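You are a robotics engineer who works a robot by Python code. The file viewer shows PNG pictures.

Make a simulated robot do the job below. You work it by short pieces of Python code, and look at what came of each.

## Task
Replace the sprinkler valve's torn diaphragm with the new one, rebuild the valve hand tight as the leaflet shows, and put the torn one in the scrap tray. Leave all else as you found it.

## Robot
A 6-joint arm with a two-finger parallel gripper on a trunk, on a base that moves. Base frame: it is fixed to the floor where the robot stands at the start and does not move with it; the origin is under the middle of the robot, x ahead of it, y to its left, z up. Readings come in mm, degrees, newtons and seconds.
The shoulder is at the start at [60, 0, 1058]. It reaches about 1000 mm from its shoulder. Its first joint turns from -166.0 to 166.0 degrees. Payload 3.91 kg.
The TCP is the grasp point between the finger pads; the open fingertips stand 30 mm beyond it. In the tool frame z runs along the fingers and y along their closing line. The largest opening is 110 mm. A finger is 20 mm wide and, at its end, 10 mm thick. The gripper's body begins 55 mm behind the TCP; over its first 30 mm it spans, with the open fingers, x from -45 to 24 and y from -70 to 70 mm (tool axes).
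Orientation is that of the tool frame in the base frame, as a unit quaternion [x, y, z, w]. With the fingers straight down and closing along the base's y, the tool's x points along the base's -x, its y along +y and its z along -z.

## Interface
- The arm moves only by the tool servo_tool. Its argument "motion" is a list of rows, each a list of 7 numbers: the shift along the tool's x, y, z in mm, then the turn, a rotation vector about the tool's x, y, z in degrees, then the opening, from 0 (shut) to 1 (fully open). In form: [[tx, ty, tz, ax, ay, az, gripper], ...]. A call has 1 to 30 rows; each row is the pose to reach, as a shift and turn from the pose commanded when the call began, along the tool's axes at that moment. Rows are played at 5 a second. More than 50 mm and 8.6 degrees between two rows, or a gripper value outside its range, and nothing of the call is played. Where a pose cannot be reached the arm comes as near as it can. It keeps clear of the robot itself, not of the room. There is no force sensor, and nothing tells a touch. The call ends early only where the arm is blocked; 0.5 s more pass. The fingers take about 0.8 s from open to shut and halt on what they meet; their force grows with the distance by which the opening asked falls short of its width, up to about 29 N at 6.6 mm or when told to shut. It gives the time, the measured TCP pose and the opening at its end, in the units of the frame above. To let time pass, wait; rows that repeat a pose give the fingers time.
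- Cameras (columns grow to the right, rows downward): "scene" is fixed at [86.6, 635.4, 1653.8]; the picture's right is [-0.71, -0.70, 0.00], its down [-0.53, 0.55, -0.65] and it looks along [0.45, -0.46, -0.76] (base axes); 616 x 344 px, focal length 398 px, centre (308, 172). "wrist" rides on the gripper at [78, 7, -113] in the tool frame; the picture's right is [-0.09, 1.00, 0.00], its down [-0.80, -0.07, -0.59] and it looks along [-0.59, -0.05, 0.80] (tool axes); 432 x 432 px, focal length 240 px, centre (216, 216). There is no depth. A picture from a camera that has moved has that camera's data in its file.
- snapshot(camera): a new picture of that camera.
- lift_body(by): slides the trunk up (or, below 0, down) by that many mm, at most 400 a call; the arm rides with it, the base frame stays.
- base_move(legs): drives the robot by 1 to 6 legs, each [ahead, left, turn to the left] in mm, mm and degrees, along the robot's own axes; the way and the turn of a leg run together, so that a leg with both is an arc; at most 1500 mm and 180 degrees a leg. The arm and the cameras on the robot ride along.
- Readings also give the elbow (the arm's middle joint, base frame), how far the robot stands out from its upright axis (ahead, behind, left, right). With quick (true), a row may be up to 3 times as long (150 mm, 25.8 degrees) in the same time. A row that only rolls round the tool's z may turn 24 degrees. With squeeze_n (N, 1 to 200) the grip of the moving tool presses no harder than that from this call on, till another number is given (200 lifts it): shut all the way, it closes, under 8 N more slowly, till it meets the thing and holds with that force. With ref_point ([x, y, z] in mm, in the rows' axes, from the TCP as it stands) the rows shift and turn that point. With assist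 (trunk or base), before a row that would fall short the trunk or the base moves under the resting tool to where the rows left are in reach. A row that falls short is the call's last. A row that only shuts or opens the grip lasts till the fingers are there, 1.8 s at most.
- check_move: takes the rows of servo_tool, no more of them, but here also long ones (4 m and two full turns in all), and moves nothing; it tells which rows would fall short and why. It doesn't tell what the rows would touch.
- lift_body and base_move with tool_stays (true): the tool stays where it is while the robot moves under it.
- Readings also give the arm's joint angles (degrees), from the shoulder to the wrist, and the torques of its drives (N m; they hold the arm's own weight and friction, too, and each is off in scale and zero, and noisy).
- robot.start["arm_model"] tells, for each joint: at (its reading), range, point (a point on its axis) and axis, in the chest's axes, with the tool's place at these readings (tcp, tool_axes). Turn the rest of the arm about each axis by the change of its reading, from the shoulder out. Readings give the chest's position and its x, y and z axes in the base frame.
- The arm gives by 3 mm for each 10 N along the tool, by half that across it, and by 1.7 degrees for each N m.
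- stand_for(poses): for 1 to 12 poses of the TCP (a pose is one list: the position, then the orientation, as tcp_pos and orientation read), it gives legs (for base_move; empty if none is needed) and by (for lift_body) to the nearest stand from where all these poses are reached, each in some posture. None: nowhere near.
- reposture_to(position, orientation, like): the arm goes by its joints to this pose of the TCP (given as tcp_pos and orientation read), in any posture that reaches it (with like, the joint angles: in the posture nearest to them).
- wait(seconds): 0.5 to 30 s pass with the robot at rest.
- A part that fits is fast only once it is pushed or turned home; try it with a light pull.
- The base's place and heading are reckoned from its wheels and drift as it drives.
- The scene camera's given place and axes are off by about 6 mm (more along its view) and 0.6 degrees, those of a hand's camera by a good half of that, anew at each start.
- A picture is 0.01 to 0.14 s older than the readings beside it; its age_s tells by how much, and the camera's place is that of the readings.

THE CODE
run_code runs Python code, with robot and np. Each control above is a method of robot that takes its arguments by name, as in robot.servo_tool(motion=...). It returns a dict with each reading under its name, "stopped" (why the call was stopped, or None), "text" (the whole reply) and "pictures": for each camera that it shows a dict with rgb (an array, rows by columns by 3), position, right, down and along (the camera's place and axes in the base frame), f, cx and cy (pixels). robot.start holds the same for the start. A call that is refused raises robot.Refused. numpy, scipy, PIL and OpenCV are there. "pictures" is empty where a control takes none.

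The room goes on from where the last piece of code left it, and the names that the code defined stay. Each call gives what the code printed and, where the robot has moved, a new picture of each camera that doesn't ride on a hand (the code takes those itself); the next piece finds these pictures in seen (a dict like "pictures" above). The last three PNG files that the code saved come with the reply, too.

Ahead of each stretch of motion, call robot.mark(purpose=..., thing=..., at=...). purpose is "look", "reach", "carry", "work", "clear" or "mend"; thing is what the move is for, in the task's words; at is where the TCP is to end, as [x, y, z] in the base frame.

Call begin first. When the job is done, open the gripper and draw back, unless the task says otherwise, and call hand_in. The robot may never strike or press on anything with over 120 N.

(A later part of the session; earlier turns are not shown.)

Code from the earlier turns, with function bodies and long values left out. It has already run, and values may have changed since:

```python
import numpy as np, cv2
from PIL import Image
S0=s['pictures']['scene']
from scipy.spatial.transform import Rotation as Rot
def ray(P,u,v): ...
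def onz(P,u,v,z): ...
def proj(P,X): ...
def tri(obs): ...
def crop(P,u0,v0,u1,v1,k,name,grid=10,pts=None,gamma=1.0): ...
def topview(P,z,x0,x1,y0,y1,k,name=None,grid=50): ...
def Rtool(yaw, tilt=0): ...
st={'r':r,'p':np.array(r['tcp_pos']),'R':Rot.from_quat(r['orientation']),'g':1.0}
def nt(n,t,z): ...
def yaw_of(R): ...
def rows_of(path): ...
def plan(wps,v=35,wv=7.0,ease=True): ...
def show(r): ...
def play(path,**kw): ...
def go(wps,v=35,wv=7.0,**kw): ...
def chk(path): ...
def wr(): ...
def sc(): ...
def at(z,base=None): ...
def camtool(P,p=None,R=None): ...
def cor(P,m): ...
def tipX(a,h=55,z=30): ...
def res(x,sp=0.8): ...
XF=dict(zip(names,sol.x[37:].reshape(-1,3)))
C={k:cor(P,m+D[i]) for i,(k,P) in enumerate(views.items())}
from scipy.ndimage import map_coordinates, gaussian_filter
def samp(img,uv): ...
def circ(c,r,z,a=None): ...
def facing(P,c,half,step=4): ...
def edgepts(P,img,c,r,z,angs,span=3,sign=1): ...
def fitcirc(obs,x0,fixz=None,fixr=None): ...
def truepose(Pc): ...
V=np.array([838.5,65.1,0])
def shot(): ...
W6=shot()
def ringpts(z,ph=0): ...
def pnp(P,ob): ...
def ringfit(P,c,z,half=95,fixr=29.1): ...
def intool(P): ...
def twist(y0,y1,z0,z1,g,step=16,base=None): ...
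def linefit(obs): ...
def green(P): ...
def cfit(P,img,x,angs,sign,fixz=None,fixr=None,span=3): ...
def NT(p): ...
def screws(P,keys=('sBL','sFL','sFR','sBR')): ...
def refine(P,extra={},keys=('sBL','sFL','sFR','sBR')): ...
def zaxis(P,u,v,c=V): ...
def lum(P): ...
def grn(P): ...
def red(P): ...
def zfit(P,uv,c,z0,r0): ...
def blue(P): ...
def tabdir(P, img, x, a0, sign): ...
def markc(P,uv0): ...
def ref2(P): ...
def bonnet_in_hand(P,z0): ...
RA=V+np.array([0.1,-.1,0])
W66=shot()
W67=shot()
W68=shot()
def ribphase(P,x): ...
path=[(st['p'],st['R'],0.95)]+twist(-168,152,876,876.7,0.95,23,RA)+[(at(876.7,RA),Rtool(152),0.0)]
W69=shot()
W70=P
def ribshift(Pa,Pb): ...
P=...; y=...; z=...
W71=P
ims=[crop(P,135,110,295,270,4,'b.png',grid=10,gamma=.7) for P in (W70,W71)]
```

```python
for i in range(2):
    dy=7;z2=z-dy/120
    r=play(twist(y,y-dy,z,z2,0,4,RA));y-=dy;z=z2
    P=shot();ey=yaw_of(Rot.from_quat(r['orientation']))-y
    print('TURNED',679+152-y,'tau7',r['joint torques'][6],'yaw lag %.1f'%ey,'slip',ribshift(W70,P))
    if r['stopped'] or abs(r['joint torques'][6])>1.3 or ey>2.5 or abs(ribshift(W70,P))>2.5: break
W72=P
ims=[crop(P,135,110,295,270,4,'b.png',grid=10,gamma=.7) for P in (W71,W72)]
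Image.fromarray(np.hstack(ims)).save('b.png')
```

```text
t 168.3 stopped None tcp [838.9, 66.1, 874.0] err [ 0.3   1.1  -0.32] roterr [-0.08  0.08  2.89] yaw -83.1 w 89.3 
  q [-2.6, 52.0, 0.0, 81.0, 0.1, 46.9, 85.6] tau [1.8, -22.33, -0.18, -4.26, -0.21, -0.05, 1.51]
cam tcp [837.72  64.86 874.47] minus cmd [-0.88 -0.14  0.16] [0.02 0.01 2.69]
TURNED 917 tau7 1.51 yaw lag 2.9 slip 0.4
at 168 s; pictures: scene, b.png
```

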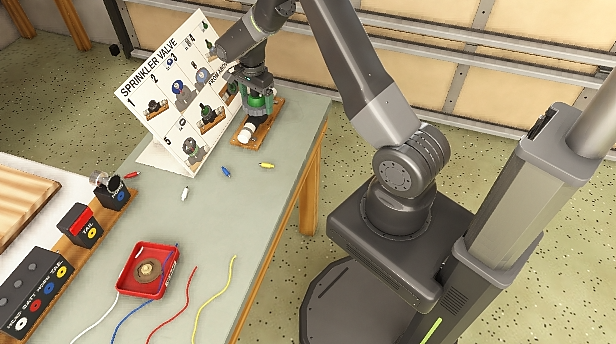

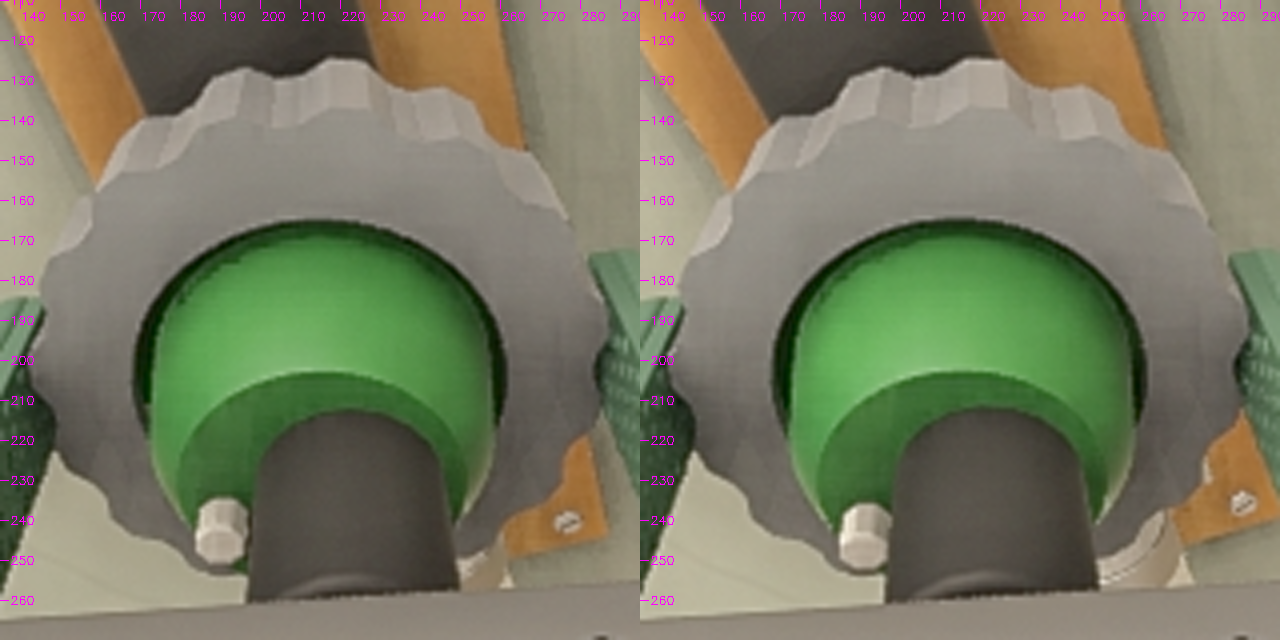

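```python
for P in (W70,W71,W72):
    print(screws(P))
crop(W72,0,0,432,290,3,'a.png',grid=20,pts=proj(W72,np.vstack([XF[k][None] for k in XF])))
for P in (W70,W71,W72):
    Q_=refine(P,keys=('sFR','sBR','sFL','sBL'))
    uv=proj(Q_,XF['bleed']);a=P['rgb'].astype(float).min(-1);yy,xx=np.mgrid[0:432,0:432]+.5
    c=uv.copy()
    for it in range(3):
        wt=np.clip((a-110)/30,0,1)*((xx-c[0])**2+(yy-c[1])**2<130);c=np.array([(wt*xx).sum(),(wt*yy).sum()])/wt.sum()
    print('yaw',yaw_of(Q_['R']),'bleed pred',uv,'seen',c,NT(onz(Q_,*c,889)-V),'ring',ringfit(Q_,V,863.5))
```

```text
{'sBL': array([317.86,  19.15]), 'sFR': array([156.44, 241.24])}
{'sFL': array([107.65,  22.86]), 'sBR': array([276.91, 240.45])}
{'sFL': array([97.49, 36.08]), 'sBR': array([285.69, 235.76])}
refined ['sFR', 'sBL'] [ 0.1  -0.72  0.36 -0.05 -0.01  0.81] tcp [837.36  65.81 875.69] rms 0.53
yaw -42.48034841425968 bleed pred [188.79 232.76] seen [187.86 230.34] [-14.82  -1.3 ] ring (array([838.22,  65.11,  29.1 , 864.06]), np.float64(0.09), array([863.64]))
refined ['sBR', 'sFL'] [-0.26  1.72  0.81  0.02  0.01  0.02] tcp [838.17  66.83 875.64] rms 0.89
yaw -77.98791024934934 bleed pred [189.76 245.64] seen [188.05 242.86] [-15.81  -0.52] ring (array([838.45,  65.8 ,  29.1 , 864.11]), np.float64(0.07), array([862.56]))
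refined ['sBR', 'sFL'] [ 0.54  1.8   1.    0.01 -0.03 -0.11] tcp [838.26  66.65 875.47] rms 1.00
yaw -83.41427679182583 bleed pred [190.9  247.24] seen [188.66 246.55] [-16.86  -1.68] ring (array([838.37,  65.76,  29.1 , 864.06]), np.float64(0.08), array([862.6]))
at 168 s; pictures: a.png
```

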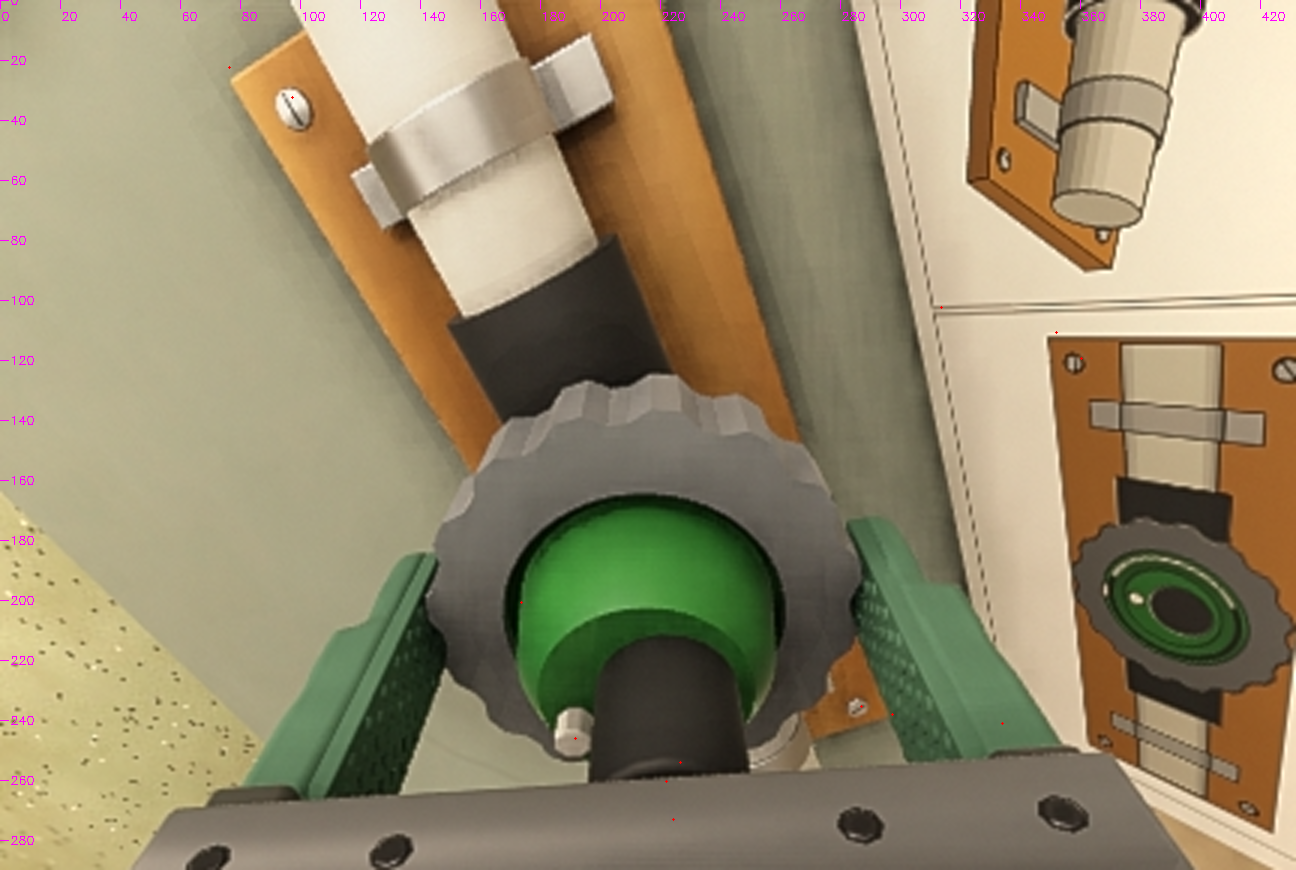

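```python
dy=4
r=play([(at(z,RA),Rtool(y-a),0) for a in (1.5,3,4)]);y-=dy
W73=shot();ey=yaw_of(Rot.from_quat(r['orientation']))-y
Q73=refine(W73,keys=('sFR','sBR','sFL','sBL'))
print('tau7',r['joint torques'][6],'yaw lag %.1f'%ey,'slip',ribshift(W72,W73),'true yaw',yaw_of(Q73['R']))
ims=[crop(P,135,110,295,270,4,'b.png',grid=10,gamma=.7) for P in (W72,W73)]
Image.fromarray(np.hstack(ims)).save('b.png')
```

```text
t 169.1 stopped None tcp [838.6, 62.3, 873.8] err [ 0.   -2.7  -0.52] roterr [0.16 0.16 2.59] yaw -87.4 w 89.7 
  q [-2.5, 52.1, 0.0, 80.9, 0.1, 47.1, 89.6] tau [0.53, -22.24, -0.43, -4.87, 0.3, -0.3, 1.4]
cam tcp [838.56  65.31 874.04] minus cmd [-0.04  0.31 -0.28] [0.12 0.11 2.49]
refined ['sFL'] [-0.03 -0.18  0.01 -0.01  0.    0.43] tcp [838.53  65.13 874.05] rms 0.21
tau7 1.4 yaw lag 2.6 slip -0.8 true yaw -87.08393350218965
at 169 s; pictures: scene, b.png
```

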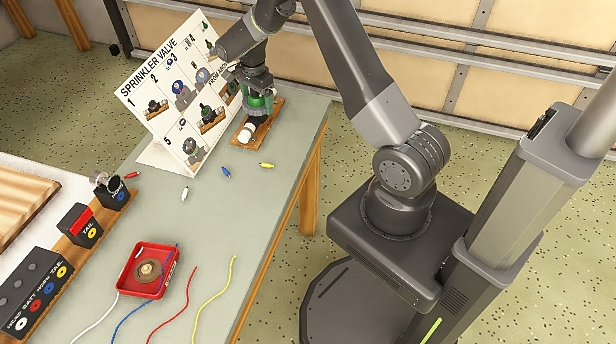

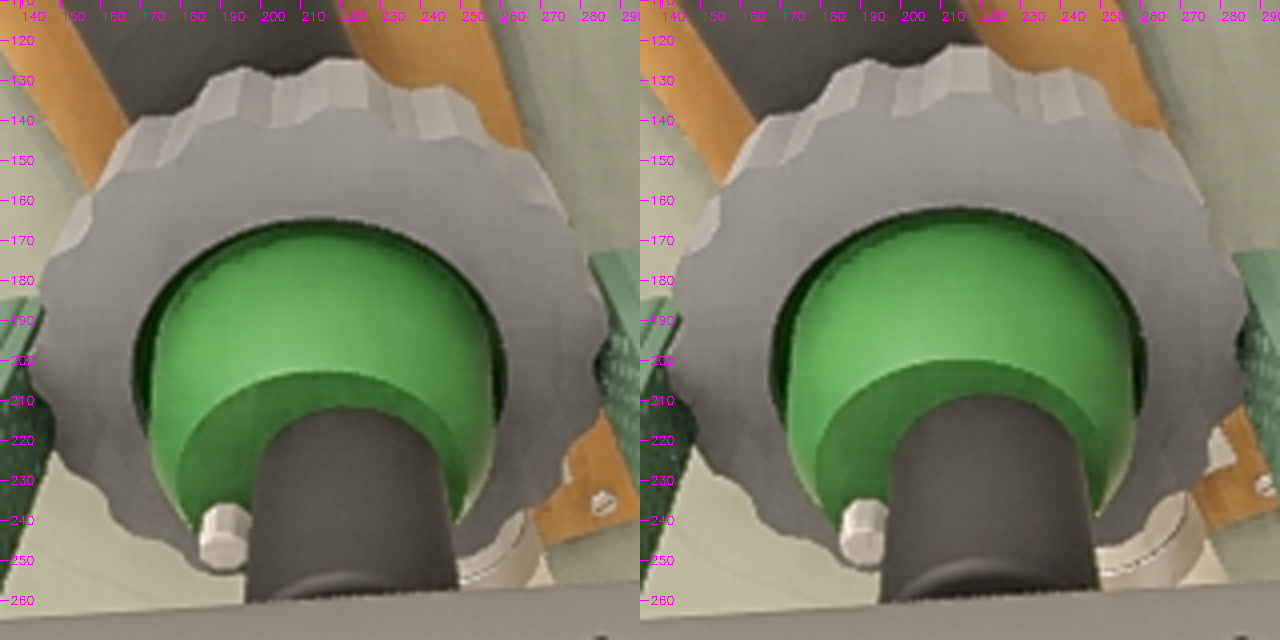

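```python
def ring_top(P):
    I=intool(P);x=ringfit(I,np.zeros(3),-11.5)[0];return topview(I,x[3],x[0]-50,x[0]+50,x[1]-50,x[1]+50,6,grid=0),x
def polar(P):
    I=intool(P);x=ringfit(I,np.zeros(3),-11.5)[0];a=np.arange(120,240,.1);rs=np.arange(39,49,.1)
    return np.array([samp(lum(P),proj(I,circ(x,r_,x[3],a))) for r_ in rs]),x
def shift(Pa,Pb):
    A,xa=polar(Pa);B,xb=polar(Pb)
    A=np.abs(np.gradient(gaussian_filter(A,4),axis=1));B=np.abs(np.gradient(gaussian_filter(B,4),axis=1))
    A=A[20:,200:-200];sc_=[np.corrcoef(A.ravel(),B[20:,200+k:B.shape[1]-200+k].ravel())[0,1] for k in range(-99,100)]
    return (np.argmax(sc_)-99)/10,round(max(sc_),2),xb
for a,b in ((W70,W71),(W71,W72),(W72,W73)): print(shift(a,b))
for P,ex in ((W71,{}),(W72,{'lj':(312,103.7),'cFL':(77,26.3),'lb1':(349.3,112.3),'ls1':(358,121)})):
    pass
ims=[topview(refine(P,keys=('sFR','sBR','sFL','sBL')),863,V[0]-55,V[0]+55,V[1]-10,V[1]+70,5.5,grid=0) for P in (W71,W72,W73)]
Image.fromarray(np.hstack(ims)).save('a.png')
```

```text
(np.float64(0.1), np.float64(0.66), array([  1.07,   0.06,  29.1 , -11.53]))
(np.float64(0.1), np.float64(0.9), array([  0.91,   0.01,  29.1 , -11.45]))
(np.float64(2.2), np.float64(0.74), array([ -0.79,  -0.02,  29.1 , -11.4 ]))
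refined ['sBR', 'sFL'] [-0.26  1.72  0.81  0.02  0.01  0.02] tcp [838.17  66.83 875.64] rms 0.89
refined ['sBR', 'sFL'] [ 0.54  1.8   1.    0.01 -0.03 -0.11] tcp [838.26  66.65 875.47] rms 1.00
refined ['sFL'] [-0.03 -0.18  0.01 -0.01  0.    0.43] tcp [838.53  65.13 874.05] rms 0.21
at 169 s; pictures: a.png
```

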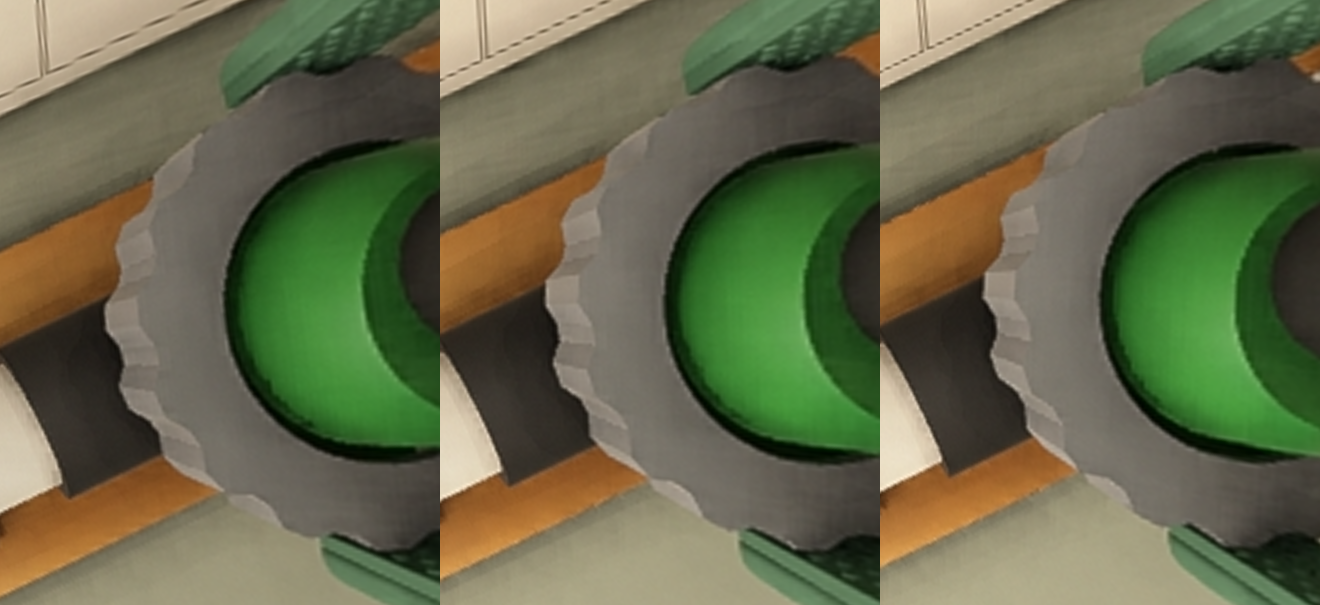

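```python
r=play([(at(z,RA),Rtool(y-a),0) for a in (2.5,5,7,7.5)]);y-=7.5
W74=shot();ey=yaw_of(Rot.from_quat(r['orientation']))-y
Q74=refine(W74,keys=('sFR','sBR','sFL','sBL'))
print('tau7',r['joint torques'][6],'yaw lag %.1f'%ey,'slip',shift(W73,W74),'true yaw',yaw_of(Q74['R']))
ims=[topview(P,863,V[0]-55,V[0]+55,V[1]-10,V[1]+70,7,grid=0) for P in (Q73,Q74)]
Image.fromarray(np.hstack(ims)).save('a.png')
```

```text
t 170.2 stopped None tcp [838.4, 65.0, 874.5] err [-0.2   0.    0.18] roterr [-0.09 -0.08  1.59] yaw -95.9 w 87.8 
  q [-2.6, 52.0, 0.0, 81.1, 0.0, 46.8, 98.4] tau [0.72, -23.05, -0.21, -6.25, -0.39, -0.35, 0.98]
cam tcp [837.5   64.8  874.46] minus cmd [-1.1  -0.2   0.14] [-0.13 -0.06  1.49]
refined ['sFL'] [ 0.09  0.22 -0.04  0.01 -0.01 -0.76] tcp [837.59  65.02 874.42] rms 0.36
tau7 0.98 yaw lag 1.6 slip (np.float64(6.7), np.float64(0.55), array([ -0.08,   0.04,  29.1 , -10.93])) true yaw -96.77361632568446
at 170 s; pictures: scene, a.png
```

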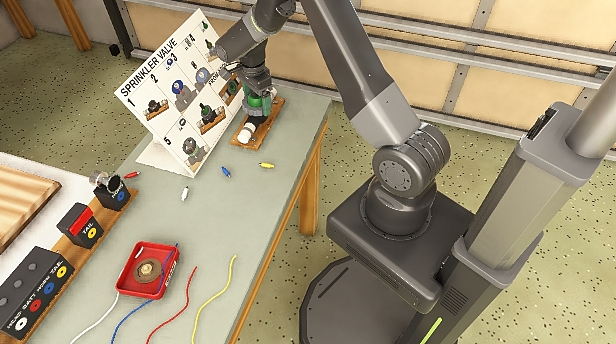

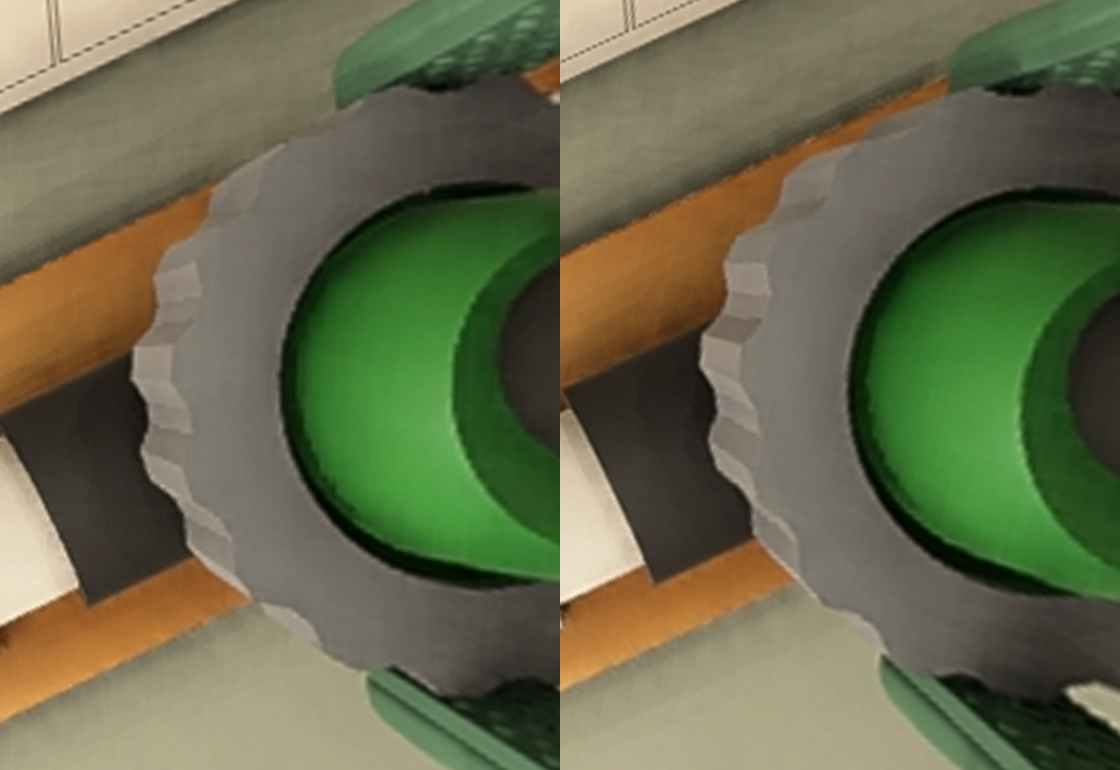

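```python
END=nt(660,-330,1010)
robot.mark(purpose='clear',thing='sprinkler valve',at=list(END))
play([(st['p'],st['R'],1.0)])
go([(at(900,RA),Rtool(y),1),(at(962,RA),Rtool(-85),1)],v=28)
W75=shot();Q75=refine(W75)
print('now',ringfit(Q75,V,863.5));Q4=dict(C['4']);Q4['tcp'],_=truepose(Q4);print('before',ringfit(refine(Q4),V,863.5))
go([(at(1000,RA*.6+END*.4),Rtool(-50),1),(END,Rtool(-5),1)],v=35,wv=8)
S3=sc();W76=shot()
a=crop(C['4'],120,80,300,240,4,'a.png',grid=0);b=crop(W75,120,80,300,240,4,'a.png',grid=0)
Image.fromarray(np.hstack([a,b])).save('a.png')
a=crop(S0,90,50,340,320,3,'b.png',grid=0);b=crop(S3,90,50,340,320,3,'b.png',grid=0)
Image.fromarray(np.hstack([a,b])).save('b.png')
crop(W76,0,0,432,330,3,'c.png',grid=0)
```

```text
t 171.0 stopped None tcp [839.7, 64.7, 874.0] err [ 1.1  -0.3  -0.32] roterr [-0.08  0.09  0.21] yaw -97.3 w 110.0 
  q [-2.6, 52.0, 0.0, 81.0, 0.0, 46.9, 99.7] tau [0.04, -22.89, -0.19, -4.14, -0.79, 0.2, 0.14]
t 172.3 stopped None tcp [838.4, 64.9, 961.4] err [-0.2 -0.1 -0.6] roterr [ 0.08 -0.08  0.11] yaw -84.9 w 110.0 
  q [-2.7, 43.6, 0.0, 79.0, 0.0, 57.1, 87.4] tau [-0.52, -20.65, -0.41, -5.49, -0.74, 0.18, 0.2]
cam tcp [838.25  65.2  961.56] minus cmd [-0.35  0.2  -0.44] [-0.05 -0.14 -0.04]
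refined ['sFL', 'sFR', 'sBR'] [ 0.15  0.77 -0.36  0.07 -0.01 -0.38] tcp [838.39  65.97 961.2 ] rms 0.47
now (array([838.42,  65.31,  29.1 , 863.76]), np.float64(0.11), array([863.01]))
refined ['sBL', 'sFL', 'sFR', 'sBR'] [ 0.21 -0.14 -0.24 -0.02 -0.02  0.3 ] tcp [852.19  74.41 966.19] rms 0.72
before (array([838.73,  65.03,  29.1 , 863.37]), np.float64(0.14), array([863.32]))
t 175.3 stopped None tcp [739.0, -13.6, 1011.2] err [ 1.2  -1.17  1.2 ] roterr [-0.   -0.11  0.07] yaw -4.9 w 110.0 
  q [6.8, 30.5, 0.0, 92.4, 0.0, 56.9, -2.0] tau [-0.25, -16.46, -0.22, -5.16, -0.71, 0.22, 0.12]
cam tcp [ 737.13  -13.6  1011.56] minus cmd [-0.67 -1.18  1.56] [ 0.07 -0.13 -0.12]
at 175 s; pictures: scene, a.png, b.png, c.png
```

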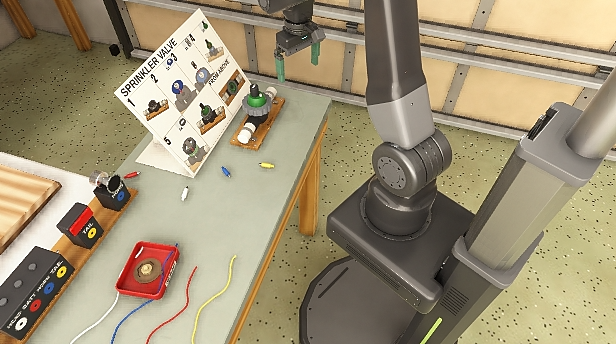

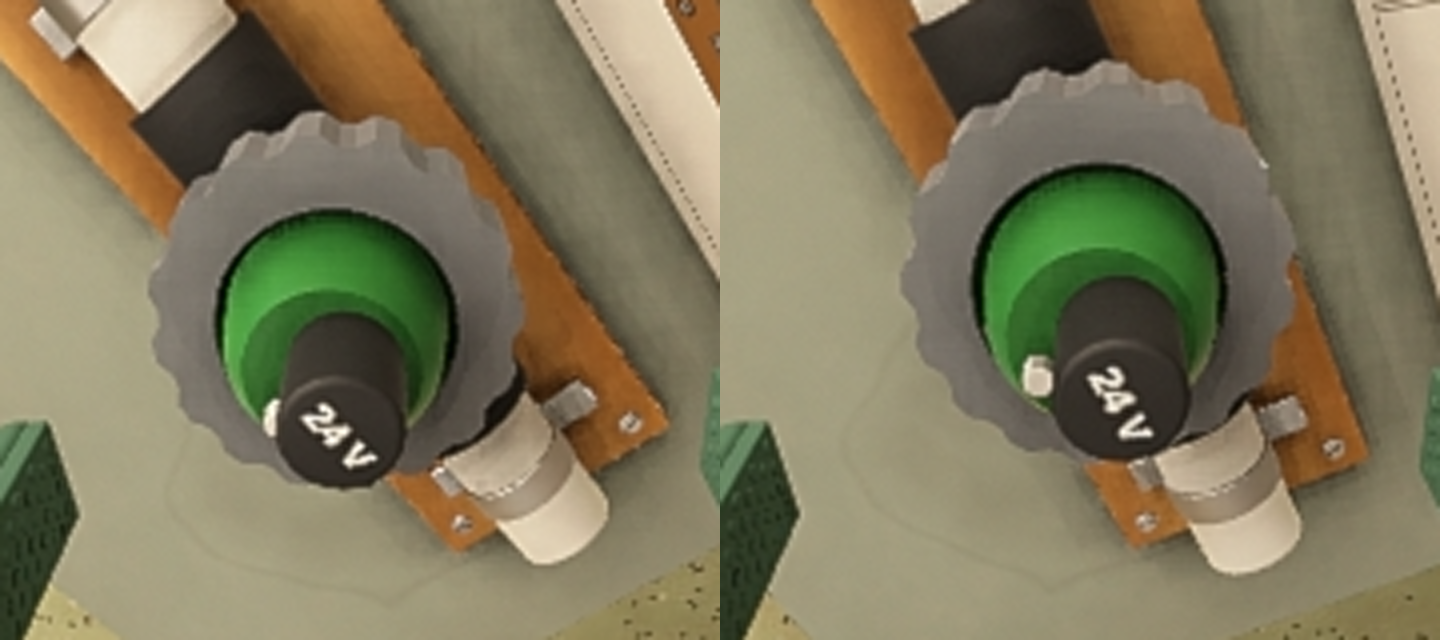

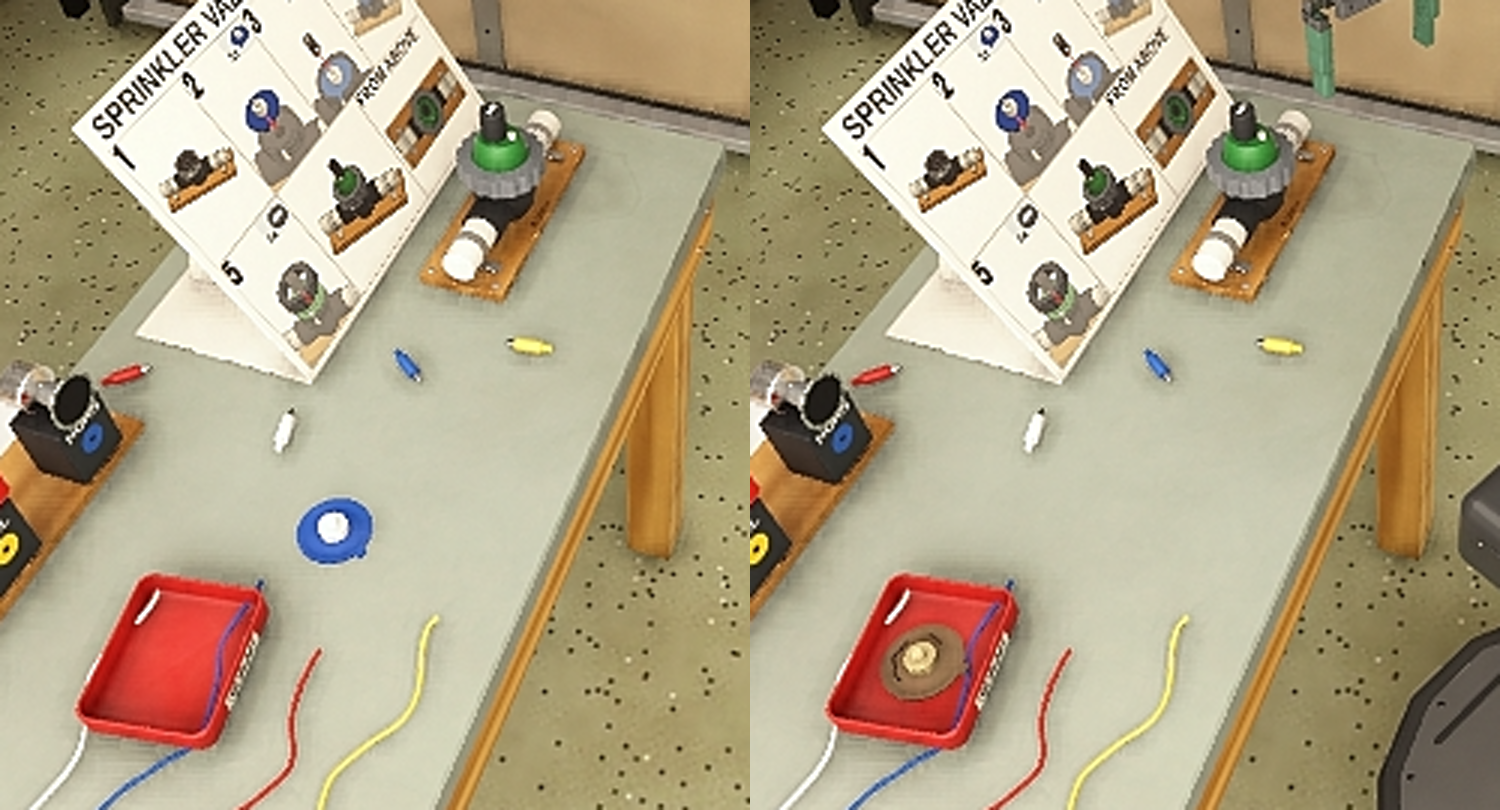

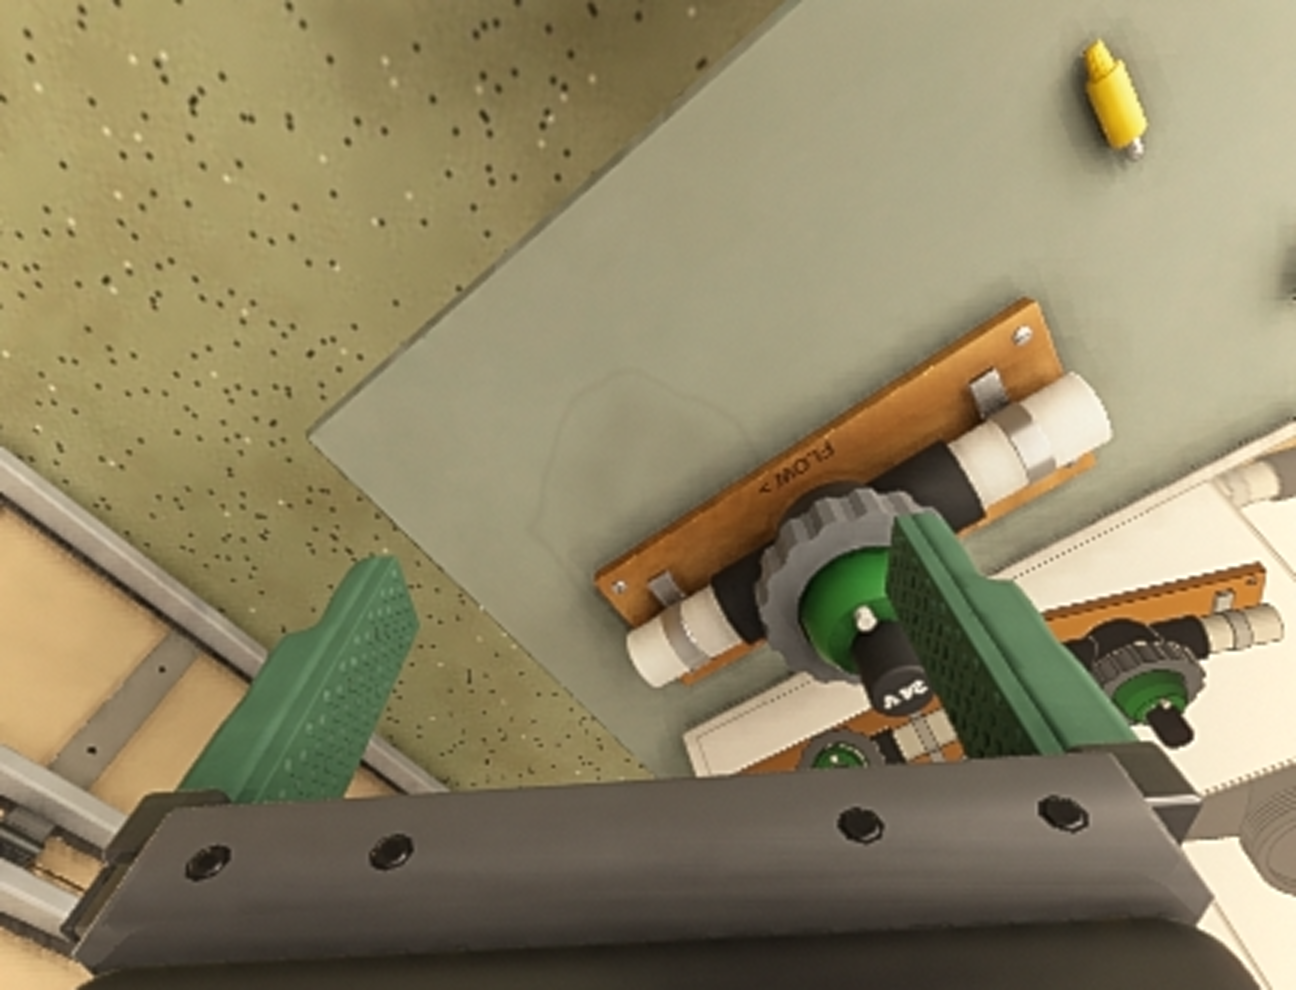

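Request:
hand_in()

```text
Handed in.
```

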